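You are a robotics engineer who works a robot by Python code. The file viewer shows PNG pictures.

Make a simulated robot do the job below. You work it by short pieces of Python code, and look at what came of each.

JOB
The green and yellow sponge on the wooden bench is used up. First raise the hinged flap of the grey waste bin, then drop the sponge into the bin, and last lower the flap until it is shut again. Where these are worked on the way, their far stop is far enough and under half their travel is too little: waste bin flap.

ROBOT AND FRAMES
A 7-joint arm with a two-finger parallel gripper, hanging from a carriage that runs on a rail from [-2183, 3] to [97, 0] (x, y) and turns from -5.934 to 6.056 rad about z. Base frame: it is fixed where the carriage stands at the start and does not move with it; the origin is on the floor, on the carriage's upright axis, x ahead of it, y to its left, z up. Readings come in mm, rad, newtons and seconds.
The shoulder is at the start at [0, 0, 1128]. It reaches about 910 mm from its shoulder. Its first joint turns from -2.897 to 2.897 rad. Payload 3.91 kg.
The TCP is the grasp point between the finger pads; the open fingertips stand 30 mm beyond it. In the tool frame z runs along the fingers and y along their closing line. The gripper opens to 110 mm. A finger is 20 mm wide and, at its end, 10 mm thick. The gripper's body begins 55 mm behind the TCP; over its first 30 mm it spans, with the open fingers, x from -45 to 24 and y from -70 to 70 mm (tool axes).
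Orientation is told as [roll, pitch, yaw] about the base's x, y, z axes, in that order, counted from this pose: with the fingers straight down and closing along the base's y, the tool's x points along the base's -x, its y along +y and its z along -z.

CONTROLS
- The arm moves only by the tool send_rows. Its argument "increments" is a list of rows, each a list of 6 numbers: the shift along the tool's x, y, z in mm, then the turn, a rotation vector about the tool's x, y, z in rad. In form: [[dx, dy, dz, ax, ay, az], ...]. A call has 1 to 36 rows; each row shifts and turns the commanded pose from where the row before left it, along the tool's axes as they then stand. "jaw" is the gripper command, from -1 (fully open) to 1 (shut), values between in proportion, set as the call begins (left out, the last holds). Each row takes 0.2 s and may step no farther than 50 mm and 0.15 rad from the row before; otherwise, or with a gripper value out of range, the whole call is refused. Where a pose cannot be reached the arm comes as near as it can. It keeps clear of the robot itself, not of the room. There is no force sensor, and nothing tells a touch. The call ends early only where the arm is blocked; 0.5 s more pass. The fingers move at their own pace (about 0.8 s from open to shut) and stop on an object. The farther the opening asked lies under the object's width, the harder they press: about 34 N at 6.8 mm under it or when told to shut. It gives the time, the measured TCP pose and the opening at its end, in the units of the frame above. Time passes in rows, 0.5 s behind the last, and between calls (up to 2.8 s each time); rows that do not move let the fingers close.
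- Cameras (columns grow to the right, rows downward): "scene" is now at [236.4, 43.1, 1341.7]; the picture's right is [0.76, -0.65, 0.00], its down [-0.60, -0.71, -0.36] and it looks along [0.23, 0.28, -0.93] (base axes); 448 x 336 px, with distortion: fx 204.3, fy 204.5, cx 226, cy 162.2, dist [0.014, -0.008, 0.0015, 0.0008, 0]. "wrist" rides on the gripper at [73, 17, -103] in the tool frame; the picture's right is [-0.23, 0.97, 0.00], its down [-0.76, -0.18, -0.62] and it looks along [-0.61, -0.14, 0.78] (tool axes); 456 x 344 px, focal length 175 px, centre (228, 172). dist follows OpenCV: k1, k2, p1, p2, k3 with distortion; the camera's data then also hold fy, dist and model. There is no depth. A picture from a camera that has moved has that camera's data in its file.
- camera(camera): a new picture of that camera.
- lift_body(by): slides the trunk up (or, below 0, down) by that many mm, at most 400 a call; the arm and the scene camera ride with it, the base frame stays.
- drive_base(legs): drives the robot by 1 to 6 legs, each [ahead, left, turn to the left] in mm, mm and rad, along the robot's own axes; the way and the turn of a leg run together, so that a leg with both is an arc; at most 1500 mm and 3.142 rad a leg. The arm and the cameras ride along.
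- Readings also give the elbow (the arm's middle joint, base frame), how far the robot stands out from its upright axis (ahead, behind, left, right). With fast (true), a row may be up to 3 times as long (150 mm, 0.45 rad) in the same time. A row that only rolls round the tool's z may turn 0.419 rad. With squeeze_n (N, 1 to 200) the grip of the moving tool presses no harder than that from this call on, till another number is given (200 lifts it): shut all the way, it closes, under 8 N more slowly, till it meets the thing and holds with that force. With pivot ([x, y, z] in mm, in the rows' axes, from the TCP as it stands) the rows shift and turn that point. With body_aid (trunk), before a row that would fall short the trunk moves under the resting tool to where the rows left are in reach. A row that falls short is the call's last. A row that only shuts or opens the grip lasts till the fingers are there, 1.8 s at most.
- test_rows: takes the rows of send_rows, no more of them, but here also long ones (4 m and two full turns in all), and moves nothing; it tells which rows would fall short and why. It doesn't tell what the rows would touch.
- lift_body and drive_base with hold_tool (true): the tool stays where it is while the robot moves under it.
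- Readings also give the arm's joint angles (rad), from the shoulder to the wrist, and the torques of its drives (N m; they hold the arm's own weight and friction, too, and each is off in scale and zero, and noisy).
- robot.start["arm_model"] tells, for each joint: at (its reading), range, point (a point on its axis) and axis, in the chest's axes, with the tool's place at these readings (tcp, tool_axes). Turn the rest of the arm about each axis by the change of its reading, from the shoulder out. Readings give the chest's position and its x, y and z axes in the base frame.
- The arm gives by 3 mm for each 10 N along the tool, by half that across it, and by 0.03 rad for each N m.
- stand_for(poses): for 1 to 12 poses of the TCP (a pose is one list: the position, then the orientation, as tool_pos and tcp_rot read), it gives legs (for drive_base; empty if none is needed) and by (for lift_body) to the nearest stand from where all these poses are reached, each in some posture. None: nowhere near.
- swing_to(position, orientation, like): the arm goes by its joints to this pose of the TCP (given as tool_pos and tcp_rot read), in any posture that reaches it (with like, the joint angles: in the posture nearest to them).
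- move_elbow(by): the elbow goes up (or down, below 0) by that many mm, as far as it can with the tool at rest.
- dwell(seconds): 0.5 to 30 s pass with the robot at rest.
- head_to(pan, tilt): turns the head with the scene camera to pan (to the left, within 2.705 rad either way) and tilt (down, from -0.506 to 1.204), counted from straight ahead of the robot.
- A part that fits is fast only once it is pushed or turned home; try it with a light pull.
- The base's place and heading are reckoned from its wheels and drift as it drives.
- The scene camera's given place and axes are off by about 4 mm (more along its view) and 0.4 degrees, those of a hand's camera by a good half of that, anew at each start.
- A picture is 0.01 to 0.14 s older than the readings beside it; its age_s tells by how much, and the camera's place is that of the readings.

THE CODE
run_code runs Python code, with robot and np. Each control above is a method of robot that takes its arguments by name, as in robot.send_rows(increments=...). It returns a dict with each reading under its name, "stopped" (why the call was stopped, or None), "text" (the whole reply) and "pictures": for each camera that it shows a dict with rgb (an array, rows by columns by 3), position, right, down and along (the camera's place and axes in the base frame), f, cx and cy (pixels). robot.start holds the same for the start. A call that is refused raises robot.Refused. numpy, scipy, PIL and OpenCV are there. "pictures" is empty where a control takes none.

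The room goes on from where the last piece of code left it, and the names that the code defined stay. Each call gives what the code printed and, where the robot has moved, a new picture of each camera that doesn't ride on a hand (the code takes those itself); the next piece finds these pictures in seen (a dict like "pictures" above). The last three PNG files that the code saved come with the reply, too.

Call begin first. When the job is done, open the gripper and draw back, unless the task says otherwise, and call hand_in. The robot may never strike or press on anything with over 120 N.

Request:
begin()

```text
The code runs in /workdir/runs/start0.
t: 0.0
tool_pos: [503.7, -112.5, 1148.5]
tcp_rot: [0.0, 0.002, 0.001]
finger_gap: 109.8
joint angles: [-0.506, 1.738, 1.138, 1.497, -1.721, -2.011, -1.063]
joint torques: [-0.73, 19.25, -8.1, -1.03, 0.08, -0.01, 0.04]
elbow: [320.5, 141.5, 1201.1]
trunk travel left (down, up): [-50.0, 530.0]
robot x, y, heading: [-3.5, -0.9, 0.005]
stands out: [557.0, 96.0, 219.0, 184.0]
chest position: [0.2, -0.5, 1127.1]
chest axes: [[1.0, 0.0, 0.0], [0.0, 1.0, 0.0], [0.0, 0.0, 1.0]]
head pan, tilt: [0.869, 1.201]
at 0 s; pictures: scene
```

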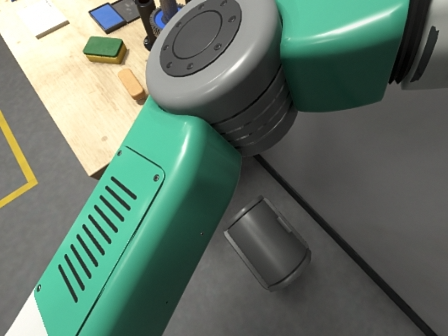

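```python
import pprint
s=robot.start
for k,v in s.items():
    if k=='pictures':
        for c,p in v.items():
            print(c,{kk:(vv if kk!='rgb' else vv.shape) for kk,vv in p.items()})
    else: print(k, v)
from PIL import Image
def save(p,name,sc=2):
    im=Image.fromarray(p['rgb'].astype(np.uint8))
    im=im.resize((im.width*sc,im.height*sc),Image.LANCZOS); im.save(name)
r=robot.camera(camera='wrist')
print(r['text'])
save(r['pictures']['wrist'],'w.png')
r=robot.camera(camera='scene')
save(r['pictures']['scene'],'s.png',3)
```

```text
stopped None
text t: 0.0
tool_pos: [503.7, -112.5, 1148.5]
tcp_rot: [0.0, 0.002, 0.001]
finger_gap: 109.8
joint angles: [-0.506, 1.738, 1.138, 1.497, -1.721, -2.011, -1.063]
joint torques: [-0.73, 19.25, -8.1, -1.03, 0.08, -0.01, 0.04]
elbow: [320.5, 141.5, 1201.1]
trunk travel left (down, up): [-50.0, 530.0]
robot x, y, heading: [-3.5, -0.9, 0.005]
stands out: [557.0, 96.0, 219.0, 184.0]
chest position: [0.2, -0.5, 1127.1]
chest axes: [[1.0, 0.0, 0.0], [0.0, 1.0, 0.0], [0.0, 0.0, 1.0]]
head pan, tilt: [0.869, 1.201]
t 0.0
tool_pos [503.7, -112.5, 1148.5]
tcp_rot [0.0, 0.002, 0.001]
finger_gap 109.8
joint angles [-0.506, 1.738, 1.138, 1.497, -1.721, -2.011, -1.063]
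joint torques [-0.73, 19.25, -8.1, -1.03, 0.08, -0.01, 0.04]
elbow [320.5, 141.5, 1201.1]
trunk travel left (down, up) [-50.0, 530.0]
robot x, y, heading [-3.5, -0.9, 0.005]
stands out [557.0, 96.0, 219.0, 184.0]
chest position [0.2, -0.5, 1127.1]
chest axes [[1.0, 0.0, 0.0], [0.0, 1.0, 0.0], [0.0, 0.0, 1.0]]
head pan, tilt [0.869, 1.201]
scene {'position': array([ 236.4,   43.1, 1341.7]), 'right': array([ 0.764 , -0.6452,  0.    ]), 'down': array([-0.6013, -0.7121, -0.3624]), 'along': array([ 0.2338,  0.2768, -0.932 ]), 'f': 204.3, 'cx': 226.0, 'cy': 162.2, 'fy': 204.5, 'dist': array([ 0.014 , -0.008 ,  0.0015,  0.0008,  0.    ]), 'model': 'radial', 'age_s': 0.032, 'rgb': (336, 448, 3)}
wrist {'position': array([ 430.7,  -96.3, 1252.1]), 'right': array([2.266e-01, 9.740e-01, 8.000e-04]), 'down': array([ 0.7609, -0.1775,  0.6241]), 'along': array([ 0.608 , -0.1408, -0.7814]), 'f': 174.9, 'cx': 228.0, 'cy': 172.0, 'age_s': 0.029, 'rgb': (344, 456, 3)}
arm_model {'at': [-0.50545, 1.738, 1.13761, 1.49767, -1.72124, -2.0101, -1.06238], 'range': [[-2.86234, 2.86234], [-1.15192, 2.16421], [-2.56563, 2.56563], [0.03491, 2.56563], [-2.86234, 2.86234], [-2.00713, 2.00713], [-3.00197, 3.00197]], 'point': [[0.0, 0.0, 102.8], [0.0, 0.0, 0.0], [92.0, 50.9, 17.8], [321.0, 138.7, 74.7], [400.8, 71.7, 126.7], [503.9, -113.5, 226.2], [503.9, -113.5, 156.2]], 'axis': [[0.0, 0.0, -1.0], [0.4842, -0.875, 0.0], [0.8628, 0.4774, 0.1665], [0.3354, -0.2941, -0.895], [0.4404, -0.7909, 0.425], [-0.8737, -0.4865, 0.0], [-0.0001, 0.0002, -1.0]], 'slides': [False, False, False, False, False, False, False], 'tcp': [503.9, -113.5, 21.2], 'tool_axes': [[-1.0, 0.0003, 0.0001], [0.0003, 1.0, 0.0002], [-0.0001, 0.0002, -1.0]]}
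taken
at 0 s; pictures: w.png, s.png
```

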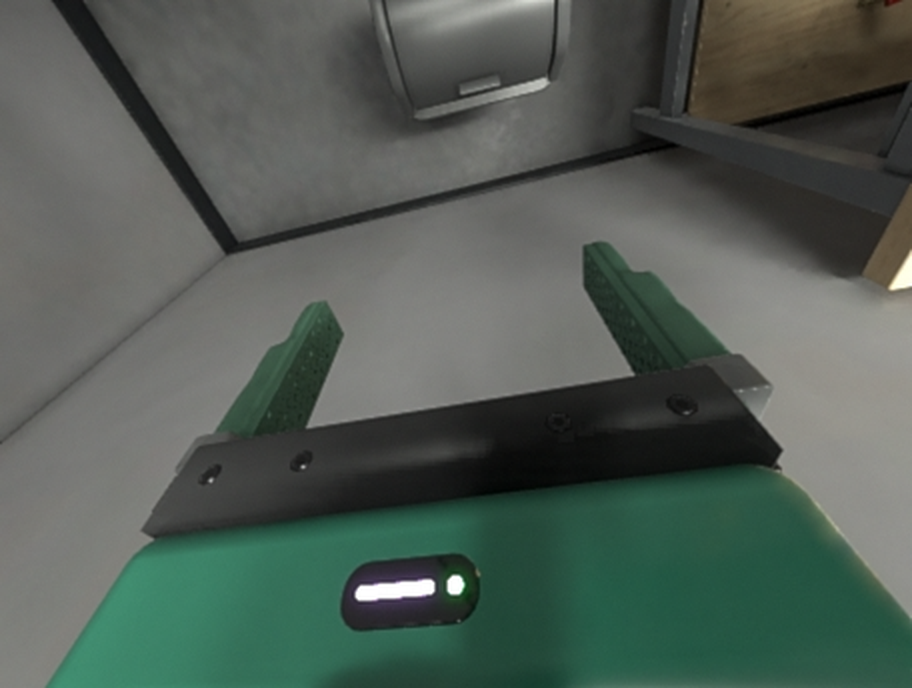

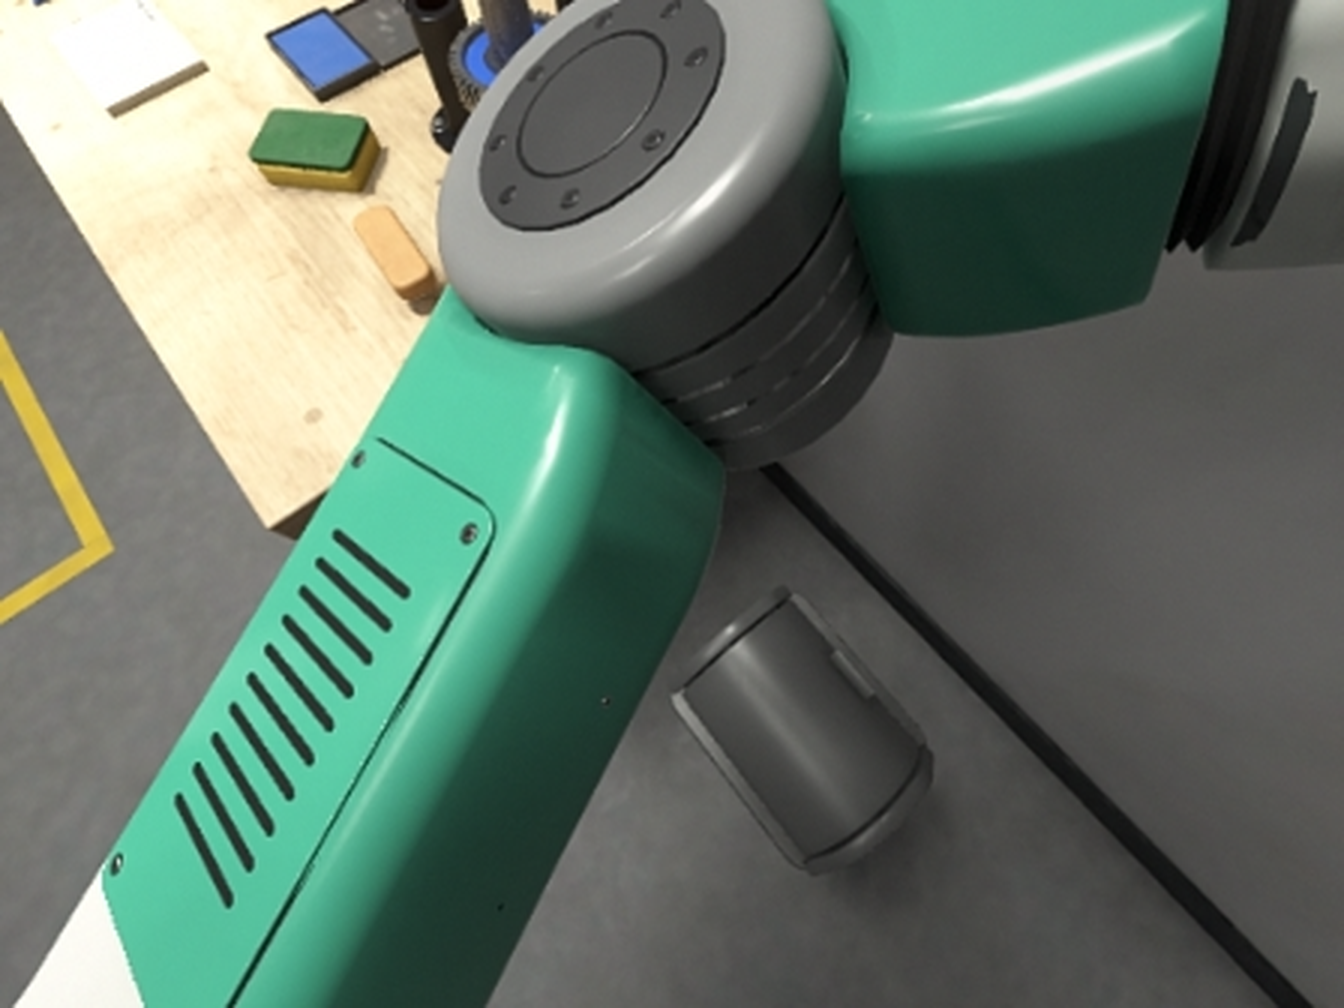

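```python
from scipy.spatial.transform import Rotation as Rot, Slerp
import cv2
from PIL import ImageDraw
np.set_printoptions(precision=3,suppress=True,linewidth=150)
R0=np.diag([-1.,1,-1])
def rpy2R(r): return Rot.from_euler('xyz',r).as_matrix()@R0
def R2rpy(R): return Rot.from_matrix(R@R0.T).as_euler('xyz')
ST={'r':robot.start}
def upd(r):
    if 'tool_pos' in r: ST['r']=r
    return r
def cur():
    r=ST['r']; return np.array(r['tool_pos'],float), rpy2R(r['tcp_rot'])
def show(r=None):
    r=r or ST['r']
    print({k:r[k] for k in ['stopped','t','tool_pos','tcp_rot','finger_gap','joint angles','joint torques','elbow','trunk travel left (down, up)','robot x, y, heading'] if k in r})
def rows_for(poses,start=None,step=30.,astep=0.1):
    p,R=start if start is not None else cur()
    rows=[]
    for (p1,R1) in poses:
        p1=np.array(p1,float)
        rv=Rot.from_matrix(R.T@R1).as_rotvec()
        n=max(1,int(np.ceil(max(np.linalg.norm(p1-p)/step,np.linalg.norm(rv)/astep))))
        Rc=R
        for i in range(n):
            d=Rc.T@((p1-p)/n)
            rows.append([*map(float,d),*map(float,rv/n)])
            Rc=Rc@Rot.from_rotvec(rv/n).as_matrix()
        p,R=p1,R1
    return rows
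def test(poses,**kw):
    rows=rows_for(poses,**kw)
    r=robot.test_rows(increments=rows[:36]); print(len(rows),r['text']); return r
def go(poses,step=30.,astep=0.1,quiet=False,**kw):
    rows=rows_for(poses,step=step,astep=astep)
    for i in range(0,len(rows),36):
        r=upd(robot.send_rows(increments=rows[i:i+36],**kw))
        if r['stopped']: 
            print('STOPPED',r['stopped']); break
    if not quiet: show(r)
    return r
PICS={}
def pic(cam,name,sc=2):
    r=robot.camera(camera=cam); p=r['pictures'][cam]; PICS[name]=p; save(p,name+'.png',sc); return p
def ray(p,u,v):
    if 'dist' in p and p.get('dist') is not None:
        K=np.array([[p['f'],0,p['cx']],[0,p.get('fy',p['f']),p['cy']],[0,0,1]])
        x,y=cv2.undistortPoints(np.array([[[u,v]]],float),K,np.array(p['dist'],float))[0,0]
    else: x,y=(u-p['cx'])/p['f'],(v-p['cy'])/p['f']
    d=np.array(p['along'])+x*np.array(p['right'])+y*np.array(p['down'])
    return np.array(p['position'],float),d/np.linalg.norm(d)
def proj(p,P):
    P=np.atleast_2d(np.array(P,float))-np.array(p['position'])
    c=np.stack([P@p['right'],P@p['down'],P@p['along']],1)
    if 'dist' in p and p.get('dist') is not None:
        K=np.array([[p['f'],0,p['cx']],[0,p.get('fy',p['f']),p['cy']],[0,0,1]])
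        return cv2.projectPoints(c,np.zeros(3),np.zeros(3),K,np.array(p['dist'],float))[0][:,0]
    return np.stack([p['cx']+p['f']*c[:,0]/c[:,2],p['cy']+p['f']*c[:,1]/c[:,2]],1)
def onz(p,u,v,z):
    o,d=ray(p,u,v); return o+d*(z-o[2])/d[2]
def tri(obs):
    A=np.zeros((3,3));b=np.zeros(3)
    for n,u,v in obs:
        o,d=ray(PICS[n],u,v); M=np.eye(3)-np.outer(d,d); A+=M;b+=M@o
    P=np.linalg.solve(A,b)
    return P,[float(np.round(np.linalg.norm(proj(PICS[n],P)[0]-[u,v]),2)) for n,u,v in obs]
def crop(name,u0,v0,u1,v1,sc=6,out=None,gain=1.0,pts=None,grid=10):
    a=np.clip(PICS[name]['rgb'].astype(float)*gain,0,255).astype(np.uint8)
    im=Image.fromarray(a).crop((u0,v0,u1,v1)).resize(((u1-u0)*sc,(v1-v0)*sc),Image.BICUBIC)
    d=ImageDraw.Draw(im)
    for u in range((u0//grid+1)*grid,u1,grid):
        X=(u-u0+0.5)*sc; d.line([(X,0),(X,8)],fill=(255,255,0)); d.text((X+2,8),str(u),fill=(255,255,0))
    for v in range((v0//grid+1)*grid,v1,grid):
        Y=(v-v0+0.5)*sc; d.line([(0,Y),(8,Y)],fill=(255,255,0)); d.text((10,Y-5),str(v),fill=(255,255,0))
    if pts is not None:
        for u,v in proj(PICS[name],pts):
            X,Y=(u-u0+0.5)*sc,(v-v0+0.5)*sc; d.ellipse([X-2,Y-2,X+2,Y+2],fill=(255,0,0))
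    im.save(out or name+'_c.png')
PICS['s0']=robot.start['pictures']['scene'];PICS['w0']=robot.start['pictures']['wrist']
P1=([380,-90,850],rpy2R([0,0.45,0]))
test([P1])
print(rpy2R([0,0.45,0]))
```

```text
11 every row is in reach
[[-0.9    0.    -0.435]
 [ 0.     1.     0.   ]
 [ 0.435  0.    -0.9  ]]
at 0 s; pictures: scene
```

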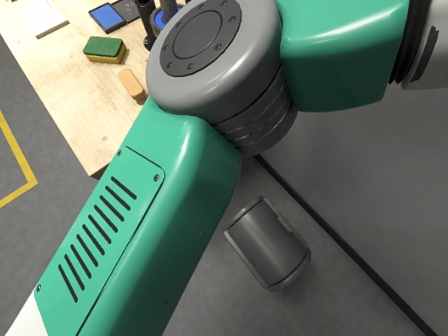

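```python
go([P1])
pic('wrist','w1');pic('scene','s1',3)
```

```text
{'stopped': None, 't': 2.8, 'tool_pos': [382.3, -90.0, 849.4], 'tcp_rot': [-0.002, 0.451, -0.001], 'finger_gap': 109.8, 'joint angles': [-0.712, 1.487, 1.73, 1.831, -1.854, -1.637, -1.119], 'joint torques': [-0.82, 17.24, -8.95, 0.35, -0.36, -0.24, -0.03], 'elbow': [292.3, 203.4, 1082.6], 'trunk travel left (down, up)': [-50.0, 530.0], 'robot x, y, heading': [-3.5, -0.9, 0.005]}
at 3 s; pictures: scene, w1.png, s1.png
```

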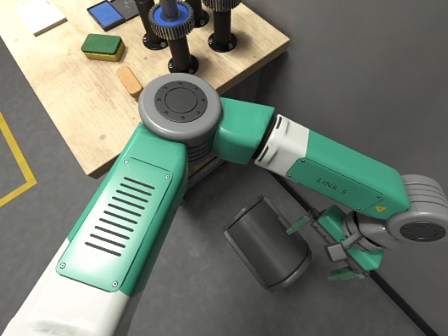

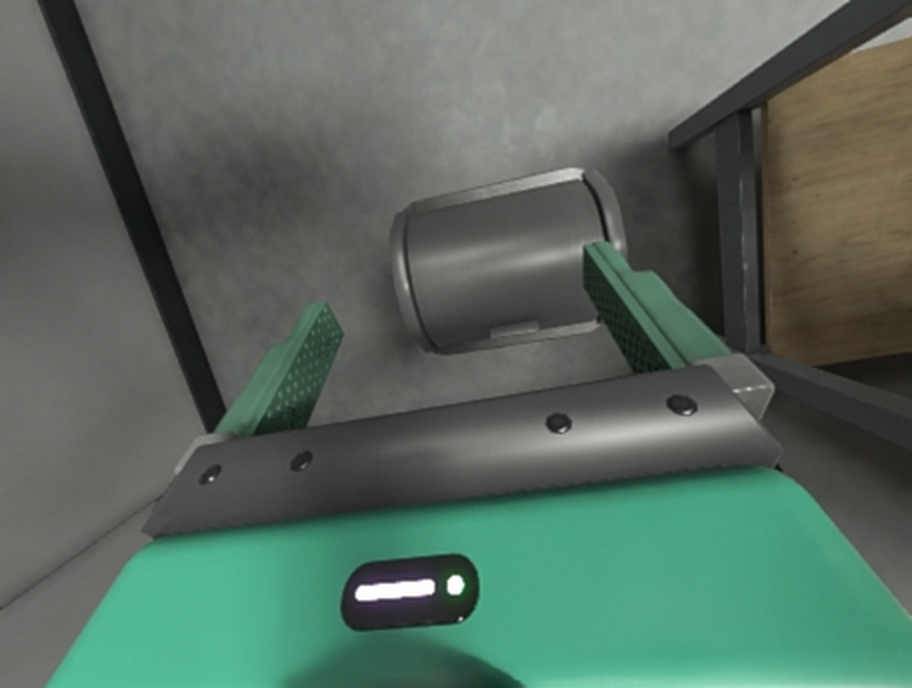

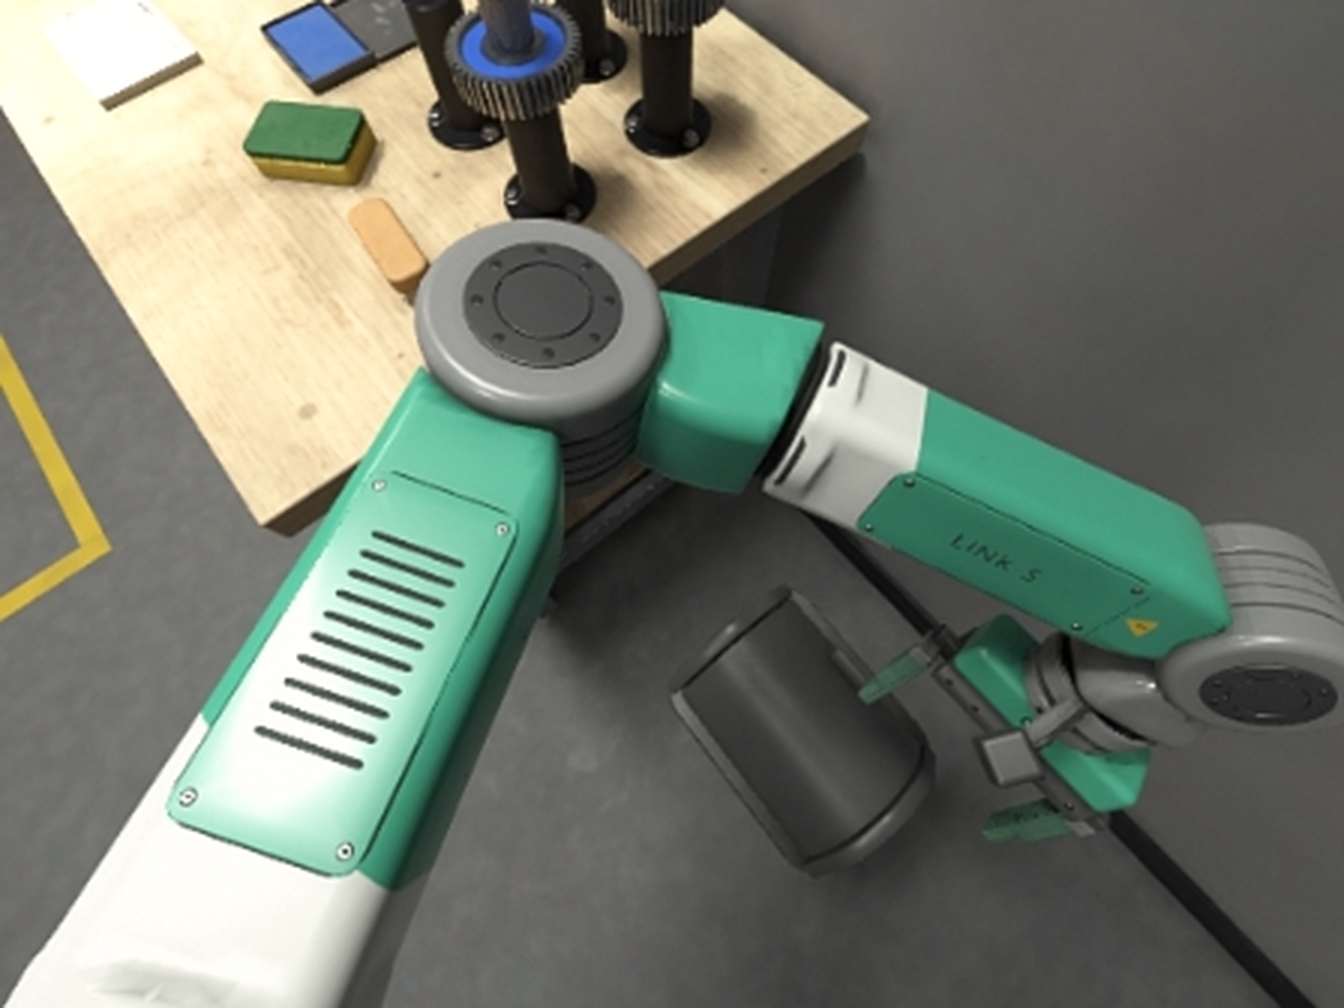

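```python
for n in ['s0','s1','w0','w1']: print(n,PICS[n]['position'],PICS[n]['along'])
print(ST['r']['chest position'])
crop('w1',185,70,325,190,8,gain=1.3)
crop('s1',210,185,330,300,8,gain=1.8)
crop('w0',175,0,295,70,8,gain=1.3)
```

```text
s0 [ 236.4   43.1 1341.7] [ 0.234  0.277 -0.932]
s1 [ 236.6   43.1 1333.8] [ 0.234  0.277 -0.932]
w0 [ 430.7  -96.3 1252.1] [ 0.608 -0.141 -0.781]
w1 [360.7 -74.2 975.3] [ 0.207 -0.143 -0.968]
[0.0, -0.0, 1119.6]
at 3 s; pictures: w1_c.png, s1_c.png, w0_c.png
```

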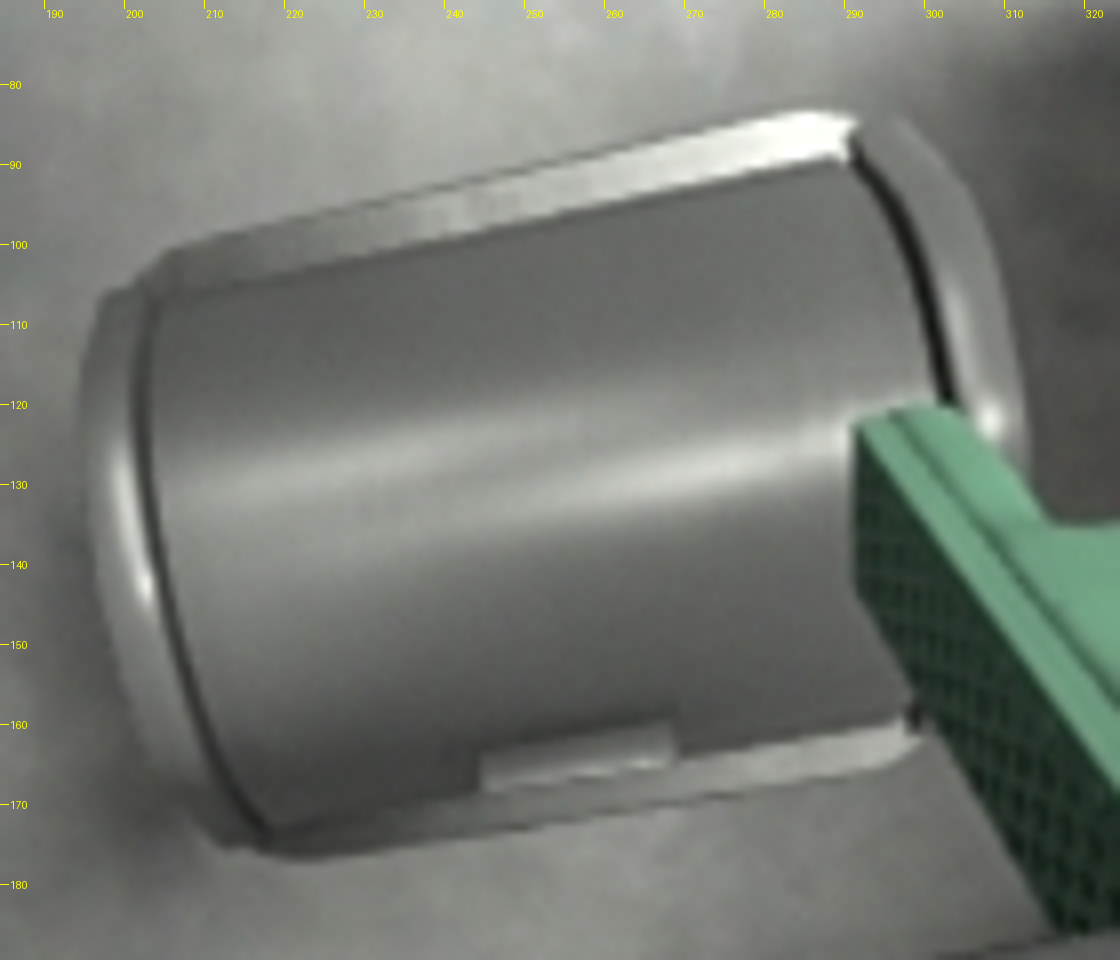

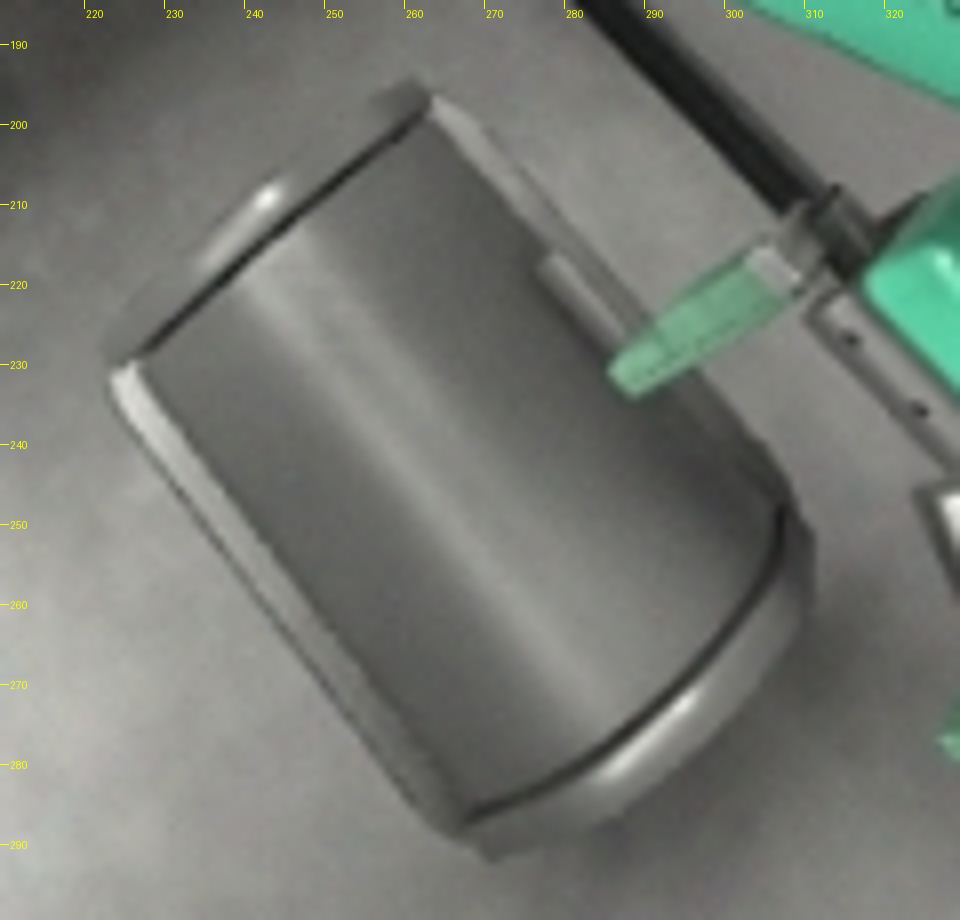

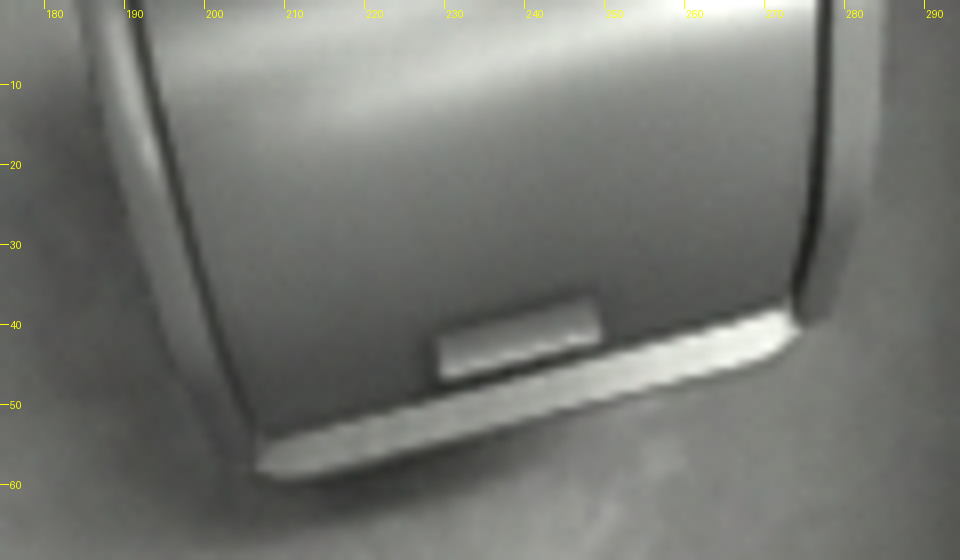

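```python
print('corner -x +y',tri([('w1',290.5,88.5),('s1',226.5,229.5)]))
print('corner -x -y',tri([('w1',203,106.5),('s1',267.5,287)]))
print('corner +x +y',tri([('w1',298.5,160),('s1',263,197),('w0',274,38.5)]))
print('corner +x -y',tri([('w1',218,174),('s1',307.5,248),('w0',206.5,54)]))
print('tab +y',tri([('w1',269,164),('s1',278.5,216),('w0',249.5,41.5)]))
print('tab -y',tri([('w1',245,168.5),('w0',229.7,47)]))
for u,v in [(87,175),(289,40)]: print([onz(PICS['s1'],u,v,z) for z in (850,900)])
print('bench corner',tri([('s1',289.5,40),('w0',445,144)]))
```

```text
corner -x +y (array([269.769,  79.225, 392.008]), [0.6, 0.43])
corner -x -y (array([ 256.037, -196.903,  370.946]), [0.66, 0.62])
corner +x +y (array([492.308,  78.653, 381.42 ]), [0.53, 0.79, 0.52])
corner +x -y (array([ 478.74 , -191.635,  417.585]), [0.54, 0.41, 0.78])
tab +y (array([475.658, -23.068, 430.767]), [0.1, 0.06, 0.06])
tab -y (array([475.01 , -99.024, 434.182]), [0.07, 0.07])
[array([ 73.816, 382.913, 850.   ]), array([ 90.639, 347.794, 900.   ])]
[array([795.571, 383.272, 850.   ]), array([737.802, 348.116, 900.   ])]
bench corner (array([743.456, 349.948, 894.767]), [0.42, 0.51])
at 3 s; pictures: none, as the robot has not moved
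```

```python
for u,v in [(35,0),(70,100),(111,208)]: print(onz(PICS['w1'],u,v,0))
for u,v in [(119,122),(220,100),(320,72),(40,0)]: print(onz(PICS['w0'],u,v,0))
print(onz(PICS['w1'],336,72,0),onz(PICS['w0'],318,60,0))
def lookR(zdir,xhint):
    z=np.array(zdir,float);z/=np.linalg.norm(z);x=np.array(xhint,float);x-=z*(x@z);x/=np.linalg.norm(x)
    return np.stack([x,np.cross(z,x),z],1)
R=rpy2R([0,0,np.pi/2]);print(R)
P2=([400,-330,640],rpy2R([0,-0.4,np.pi/2]))
print(P2[1])
test([P2])
```

```text
[ -503.803 -1009.536     0.   ]
[  -13.747 -1024.738     0.   ]
[  663.858 -1023.228     0.   ]
[  755.69  -1005.165     0.   ]
[ 773.644 -231.694    0.   ]
[752.191 424.238   0.   ]
[   86.415 -1005.048     0.   ]
[182.156 396.772   0.   ] [682.415 406.459   0.   ]
[[-0. -1.  0.]
 [-1.  0.  0.]
 [ 0.  0. -1.]]
[[-0.    -1.     0.   ]
 [-0.921  0.     0.389]
 [-0.389  0.    -0.921]]
18 every row is in reach
at 3 s; pictures: scene
```

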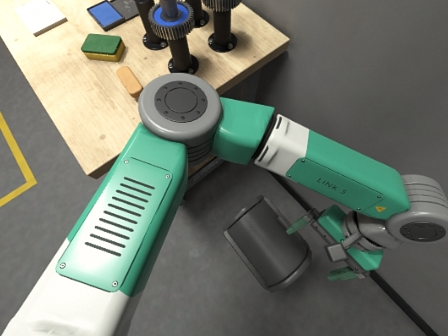

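```python
r=upd(robot.drive_base(legs=[[90,0,0]],hold_tool=True));show()
r=upd(robot.lift_body(by=-35,hold_tool=True));show()
P2=([420,-300,640],rpy2R([0,-0.4,np.pi/2]))
test([P2])
```

```text
{'stopped': None, 't': 5.1, 'tool_pos': [381.9, -89.0, 850.1], 'tcp_rot': [0.0, 0.448, -0.001], 'finger_gap': 109.8, 'joint angles': [-0.826, 1.487, 1.759, 2.15, -1.831, -1.569, -1.316], 'joint torques': [-0.45, 14.04, -7.9, 1.28, -0.58, -0.34, 0.03], 'elbow': [356.3, 238.0, 1079.0], 'trunk travel left (down, up)': [-39.0, 541.0], 'robot x, y, heading': [90.3, -1.0, 0.001]}
{'stopped': None, 't': 6.3, 'tool_pos': [381.5, -88.1, 850.8], 'tcp_rot': [-0.002, 0.449, -0.001], 'finger_gap': 109.8, 'joint angles': [-0.831, 1.534, 1.684, 2.171, -1.913, -1.6, -1.335], 'joint torques': [-0.53, 14.08, -7.68, -0.08, -0.37, -0.06, -0.02], 'elbow': [358.3, 236.4, 1062.1], 'trunk travel left (down, up)': [-4.0, 576.0], 'robot x, y, heading': [90.0, -1.0, 0.001]}
18 every row is in reach
at 6 s; pictures: scene
```

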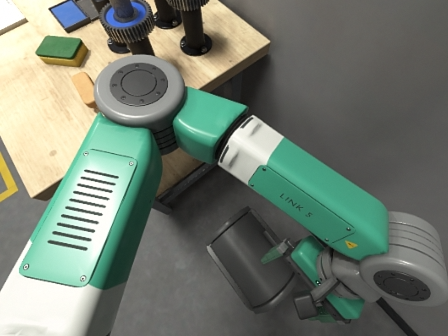

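```python
go([P2])
pic('wrist','w2');pic('scene','s2',2)
```

```text
{'stopped': None, 't': 10.4, 'tool_pos': [420.7, -300.2, 639.6], 'tcp_rot': [0.002, -0.4, 1.572], 'finger_gap': 109.8, 'joint angles': [0.017, 0.827, 1.459, 1.494, -0.775, -2.0, -3.018], 'joint torques': [-1.29, 15.6, -5.98, 5.22, 0.13, -0.46, 0.03], 'elbow': [352.3, -42.3, 844.8], 'trunk travel left (down, up)': [-4.0, 576.0], 'robot x, y, heading': [90.0, -1.0, 0.001]}
at 10 s; pictures: scene, w2.png, s2.png
```

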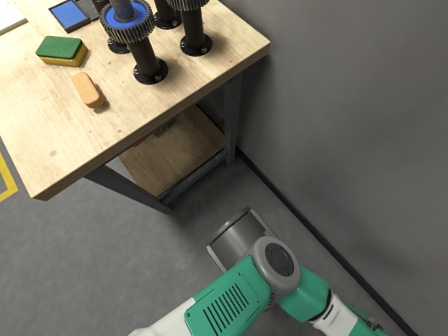

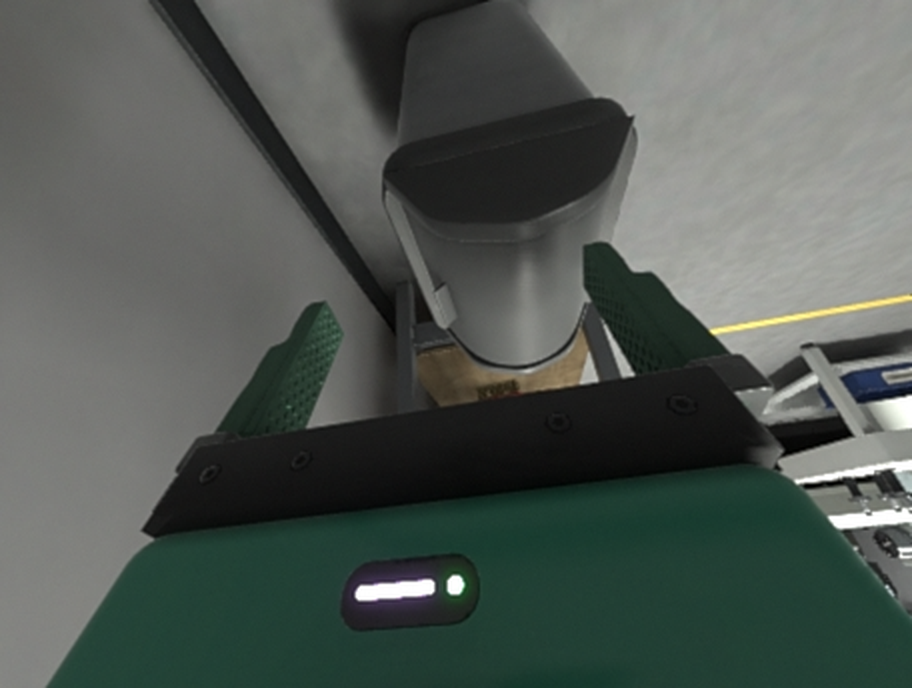

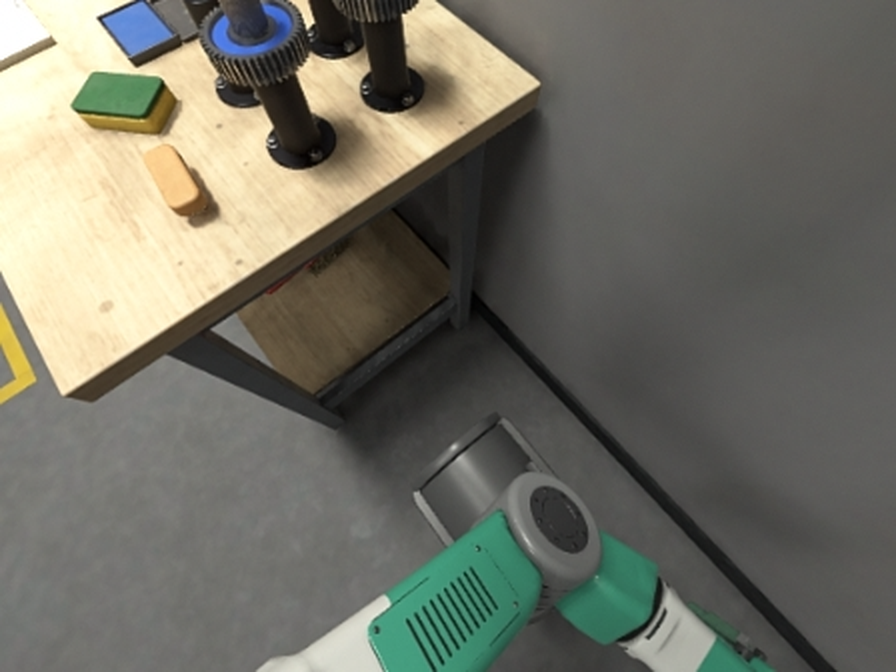

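```python
crop('w2',180,35,330,200,6,gain=1.7)
crop('w2',200,125,260,195,14,gain=1.7,out='w2_d.png',grid=5)
print(PICS['w2']['position'])
```

```text
[ 404.7 -408.3  707.5]
at 10 s; pictures: w2_c.png, w2_d.png
```

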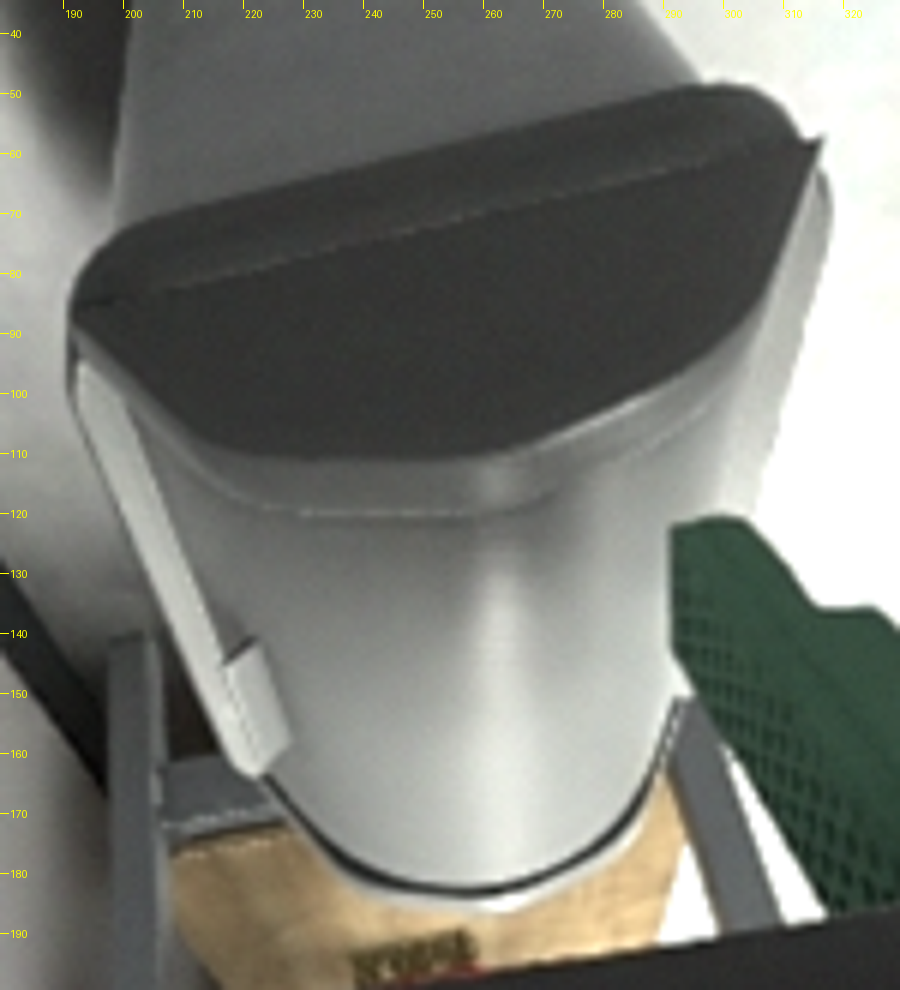

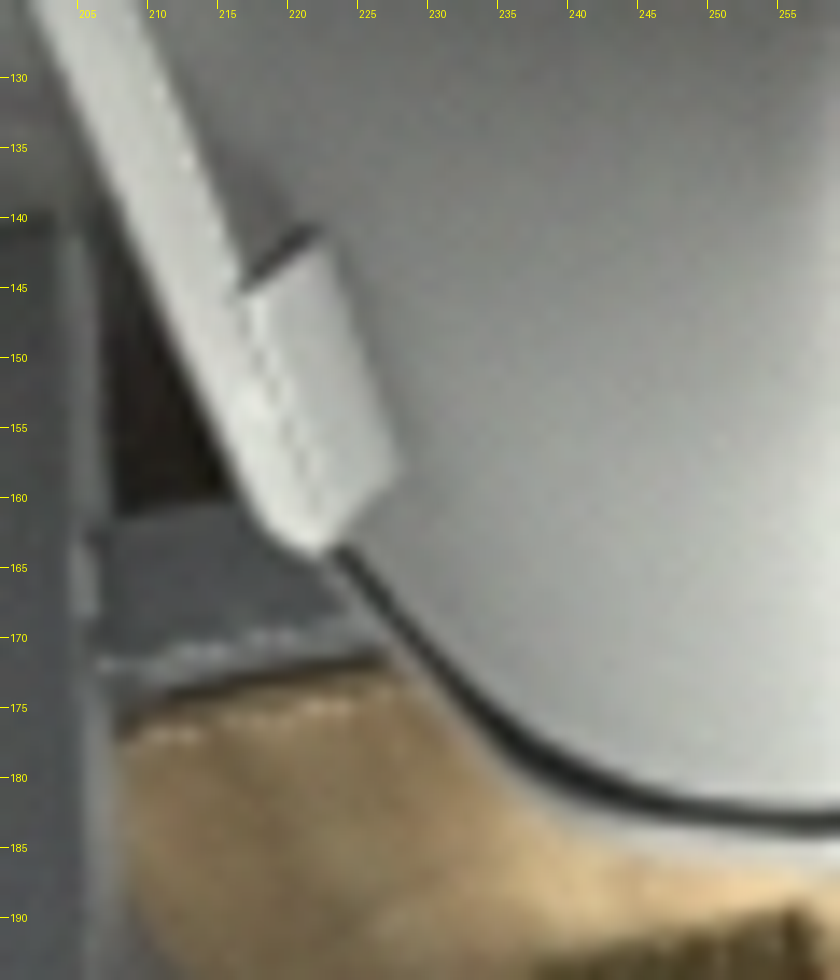

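```python
print('tab tip -y',tri([('w1',245,168.5),('w0',229.7,47),('w2',216.8,145.5)]))
print('tab tip +y',tri([('w1',269,164.5),('w0',249.5,41.8),('w2',222.5,163)]))
print('tab root -y',tri([('w1',244.3,164),('w0',229,41.8),('w2',222.5,141.5)]))
print('tab root +y',tri([('w1',268,159.8),('w0',248.5,36.8),('w2',228,158)]))
def ony(p,u,v,y):
    o,d=ray(p,u,v); return o+d*(y-o[1])/d[1]
def onx(p,u,v,x):
    o,d=ray(p,u,v); return o+d*(x-o[0])/d[0]
print('far gap y=77')
for u,v in [(224,163.5),(229,170),(235,177),(243,181.5),(255,183),(267,181.5),(277,177),(285,170),(289,162),(293,152)]: print(ony(PICS['w2'],u,v,77))
print('near y=-197')
for u,v in [(192,94),(205,106),(215,115),(225,119),(245,120),(262,120),(272,116),(285,109),(297,101)]: print(ony(PICS['w2'],u,v,-197))
print('near cheek y=-218')
for u,v in [(191.5,86),(215,109),(240,111),(262,110),(285,100),(305,86),(316.5,57.5),(250,72),(250,59)]: print(ony(PICS['w2'],u,v,-218))
```

```text
tab tip -y (array([472.335, -98.355, 459.984]), [0.91, 0.47, 0.62])
tab tip +y (array([474.351, -26.315, 462.983]), [1.37, 0.14, 1.38])
tab root -y (array([458.43 , -97.893, 452.039]), [0.42, 0.12, 0.59])
tab root +y (array([460.132, -26.19 , 451.153]), [0.65, 0.02, 0.72])
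far gap y=77
[492.918  77.    400.766]
[478.584  77.    428.686]
[462.054  77.    457.511]
[439.313  77.    477.587]
[404.359  77.    489.279]
[368.875  77.    491.029]
[337.581  77.    482.102]
[309.838  77.    463.852]
[291.899  77.    439.365]
[271.414  77.    406.812]
near y=-197
[ 493.636 -197.     401.943]
[ 468.179 -197.     444.722]
[ 450.89  -197.     473.174]
[ 434.334 -197.     487.785]
[ 402.084 -197.     499.853]
[ 376.083 -197.     507.722]
[ 359.701 -197.     504.021]
[ 337.573 -197.     495.471]
[ 316.088 -197.     484.216]
near cheek y=-218
[ 485.986 -218.     409.492]
[ 445.554 -218.     483.273]
[ 407.195 -218.     500.229]
[ 375.393 -218.     508.425]
[ 339.963 -218.     498.977]
[ 305.988 -218.     479.749]
[ 270.384 -218.     420.137]
[ 378.576 -218.     412.97 ]
[ 372.813 -218.     375.25 ]
at 10 s; pictures: none, as the robot has not moved
```

```python
AM=robot.start['arm_model']
q0=np.array(AM['at']);PT=np.array(AM['point']);AX=np.array(AM['axis']);AX/=np.linalg.norm(AX,axis=1)[:,None];RG=np.array(AM['range'])
def fk(q,chest=None,CA=None):
    if chest is None: chest=np.array(ST['r']['chest position']);CA=np.array(ST['r']['chest axes']).T
    R=np.eye(3);t=np.zeros(3);pts=[]
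    for i in range(7):
        pts.append(chest+CA@(R@PT[i]+t))
        Ri=Rot.from_rotvec(AX[i]*(q[i]-q0[i])).as_matrix()
        t=R@(PT[i]-Ri@PT[i])+t;R=R@Ri
    return chest+CA@(R@np.array(AM['tcp'])+t),CA@R@np.array(AM['tool_axes']).T,np.array(pts)
p,R,pts=fk(ST['r']['joint angles']);print(p,R2rpy(R),pts)
P3=([440,-270,560],rpy2R([0,-0.55,np.pi/2]))
test([P3])
```

```text
[ 420.676 -300.662  639.357] [ 0.003 -0.402  1.573] [[  90.379    0.379 1183.8  ]
 [  90.4      0.4   1081.   ]
 [ 168.914   -0.923 1008.852]
 [ 354.298  -41.294  843.35 ]
 [ 394.411 -148.328  821.087]
 [ 421.323 -380.828  828.031]
 [ 421.094 -353.468  763.6  ]]
3 every row is in reach
at 10 s; pictures: scene
```

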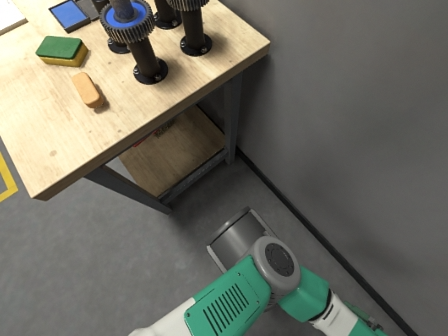

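```python
go([P3])
pic('wrist','w3');crop('w3',150,10,370,200,5,gain=1.8,grid=20)
```

```text
{'stopped': None, 't': 11.6, 'tool_pos': [439.4, -269.9, 559.4], 'tcp_rot': [-0.006, -0.551, 1.566], 'finger_gap': 109.8, 'joint angles': [0.089, 0.792, 1.513, 1.206, -0.688, -1.894, -2.913], 'joint torques': [-0.99, 16.79, -5.5, 4.23, 0.09, -0.74, 0.11], 'elbow': [337.3, -58.2, 830.8], 'trunk travel left (down, up)': [-4.0, 576.0], 'robot x, y, heading': [90.0, -1.0, 0.001]}
at 12 s; pictures: scene, w3.png, w3_c.png
```

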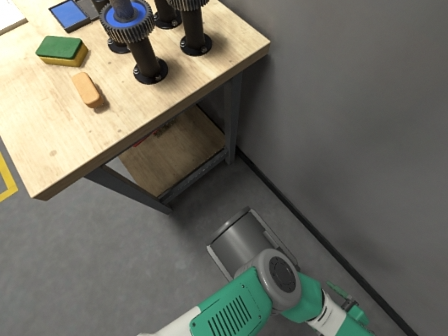

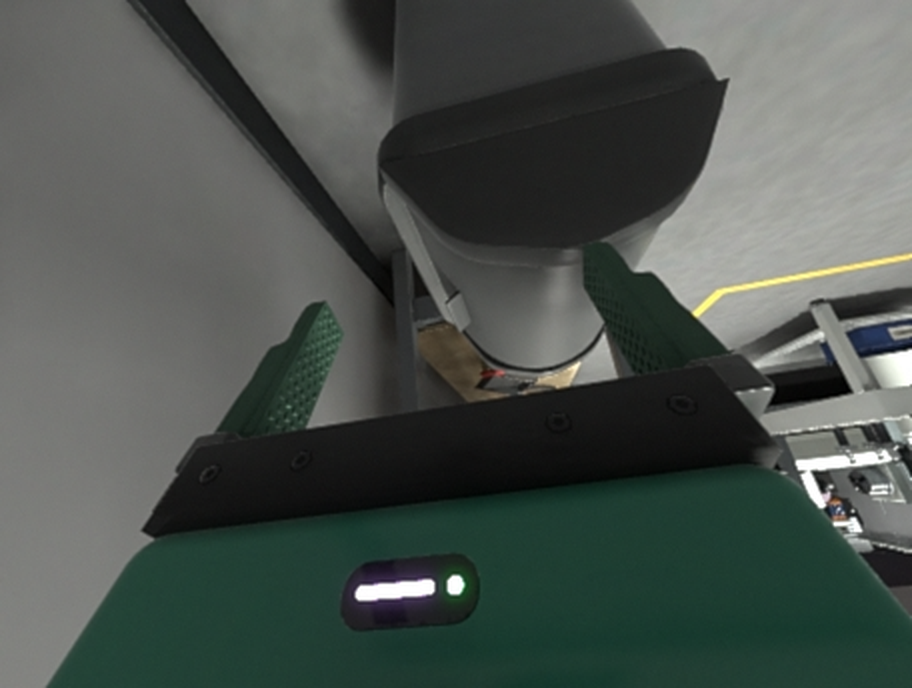

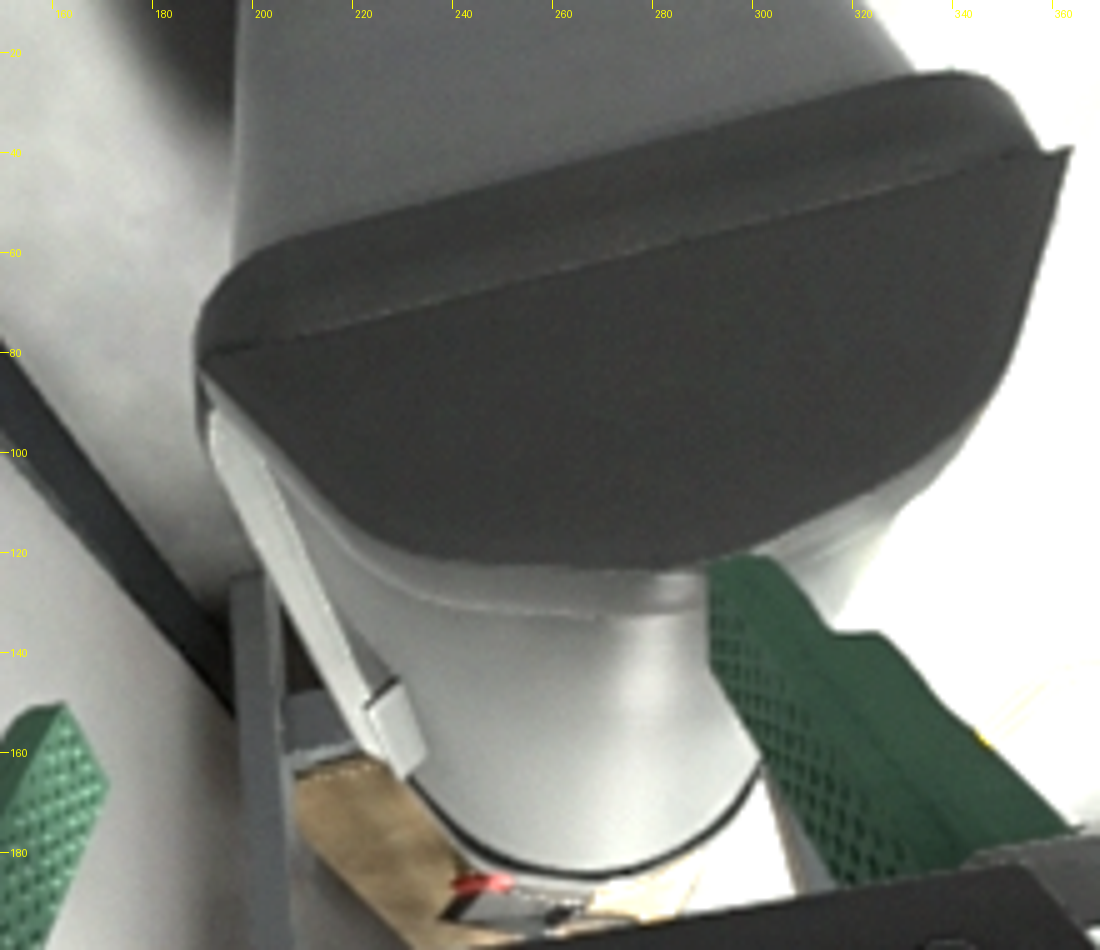

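```python
crop('w3',210,135,250,175,20,gain=1.6,out='w3_d.png',grid=5)
Pa=([400,-260,680],rpy2R([0,-0.2,1.2]))
Pb=([200,-80,660],rpy2R([0,-0.1,0]))
Pc=([190,-70,520],rpy2R([0,-0.3,0]))
test([Pa,Pb,Pc])
go([Pa,Pb,Pc])
pic('wrist','w4')
```

```text
24 would fall short: row 17, 18, 19, 21, 22, 23, 24 (row 17: joint 4 at its end (1 is at the shoulder); short by 4.0 mm and 0.017 rad; another posture of the arm reaches the last pose; with body_aid the robot looks for a place from which the rows are in reach)
{'stopped': None, 't': 15.6, 'tool_pos': [231.1, -106.7, 660.2], 'tcp_rot': [0.009, -0.115, 0.19], 'finger_gap': 109.8, 'joint angles': [-0.791, 1.166, 2.456, 2.559, -0.534, -1.58, -2.189], 'joint torques': [-0.81, 9.03, -4.33, 5.87, 0.03, -0.24, -0.03], 'elbow': [328.0, 206.4, 916.7], 'trunk travel left (down, up)': [-4.0, 576.0], 'robot x, y, heading': [90.0, -1.0, 0.001]}
at 16 s; pictures: scene, w3_d.png, w4.png
```

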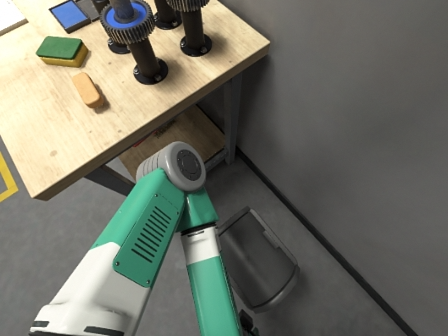

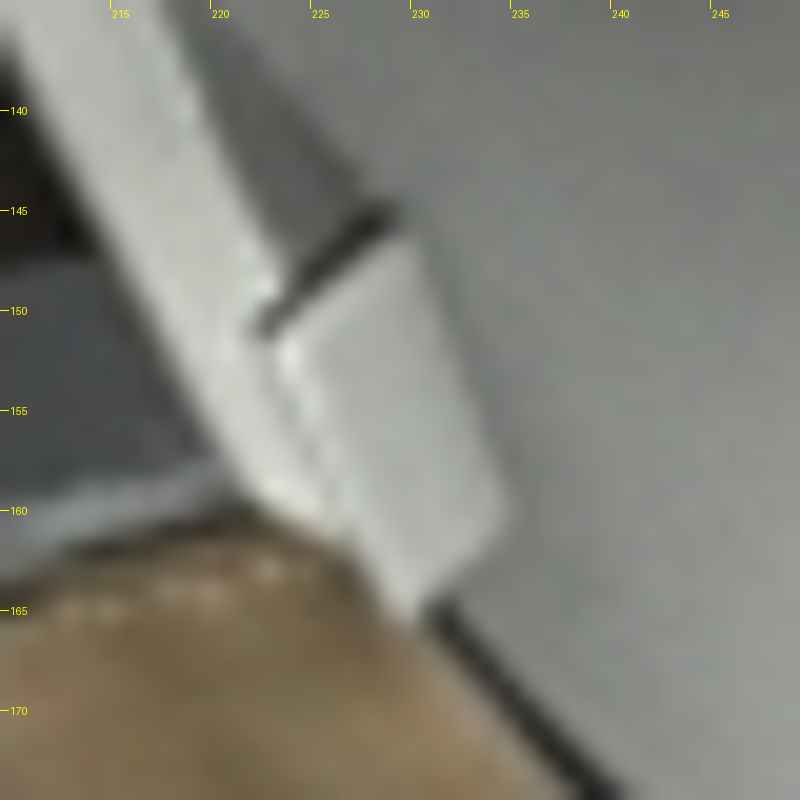

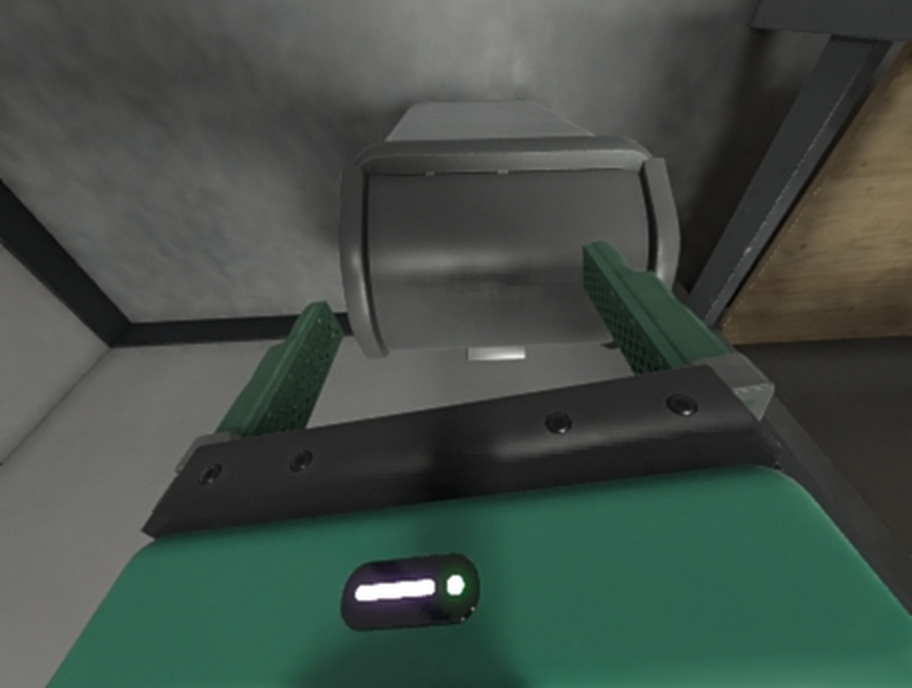

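```python
crop('w4',165,45,345,190,6,gain=1.8)
crop('w4',200,70,270,100,16,gain=2.0,out='w4_d.png',grid=5)
print(PICS['w4']['position'])
print('tab tip -y',tri([('w1',245,168.5),('w0',229.7,47),('w2',216.8,145.5),('w3',223,151.5),('w4',234,179.5)]))
print('tab tip +y',tri([('w1',269,164.5),('w0',249.5,41.8),('w2',222.5,163),('w3',229.7,165.3),('w4',262,178.5)]))
print('tab root -y',tri([('w1',244.3,164),('w0',229,41.8),('w2',222.5,141.5),('w3',229.8,146)]))
print('tab root +y',tri([('w1',268,159.8),('w0',248.5,36.8),('w2',228,158),('w3',235.3,160)]))
```

```text
[ 145.  -107.3  755.2]
tab tip -y (array([472.354, -96.365, 457.199]), [0.84, 0.92, 1.03, 0.71, 1.7])
tab tip +y (array([474.142, -24.194, 458.184]), [1.16, 0.48, 2.15, 0.15, 1.74])
tab root -y (array([458.567, -97.857, 451.263]), [0.41, 0.15, 0.64, 0.3])
tab root +y (array([460.189, -25.975, 449.821]), [0.58, 0.04, 0.87, 0.43])
at 16 s; pictures: w4_c.png, w4_d.png
```

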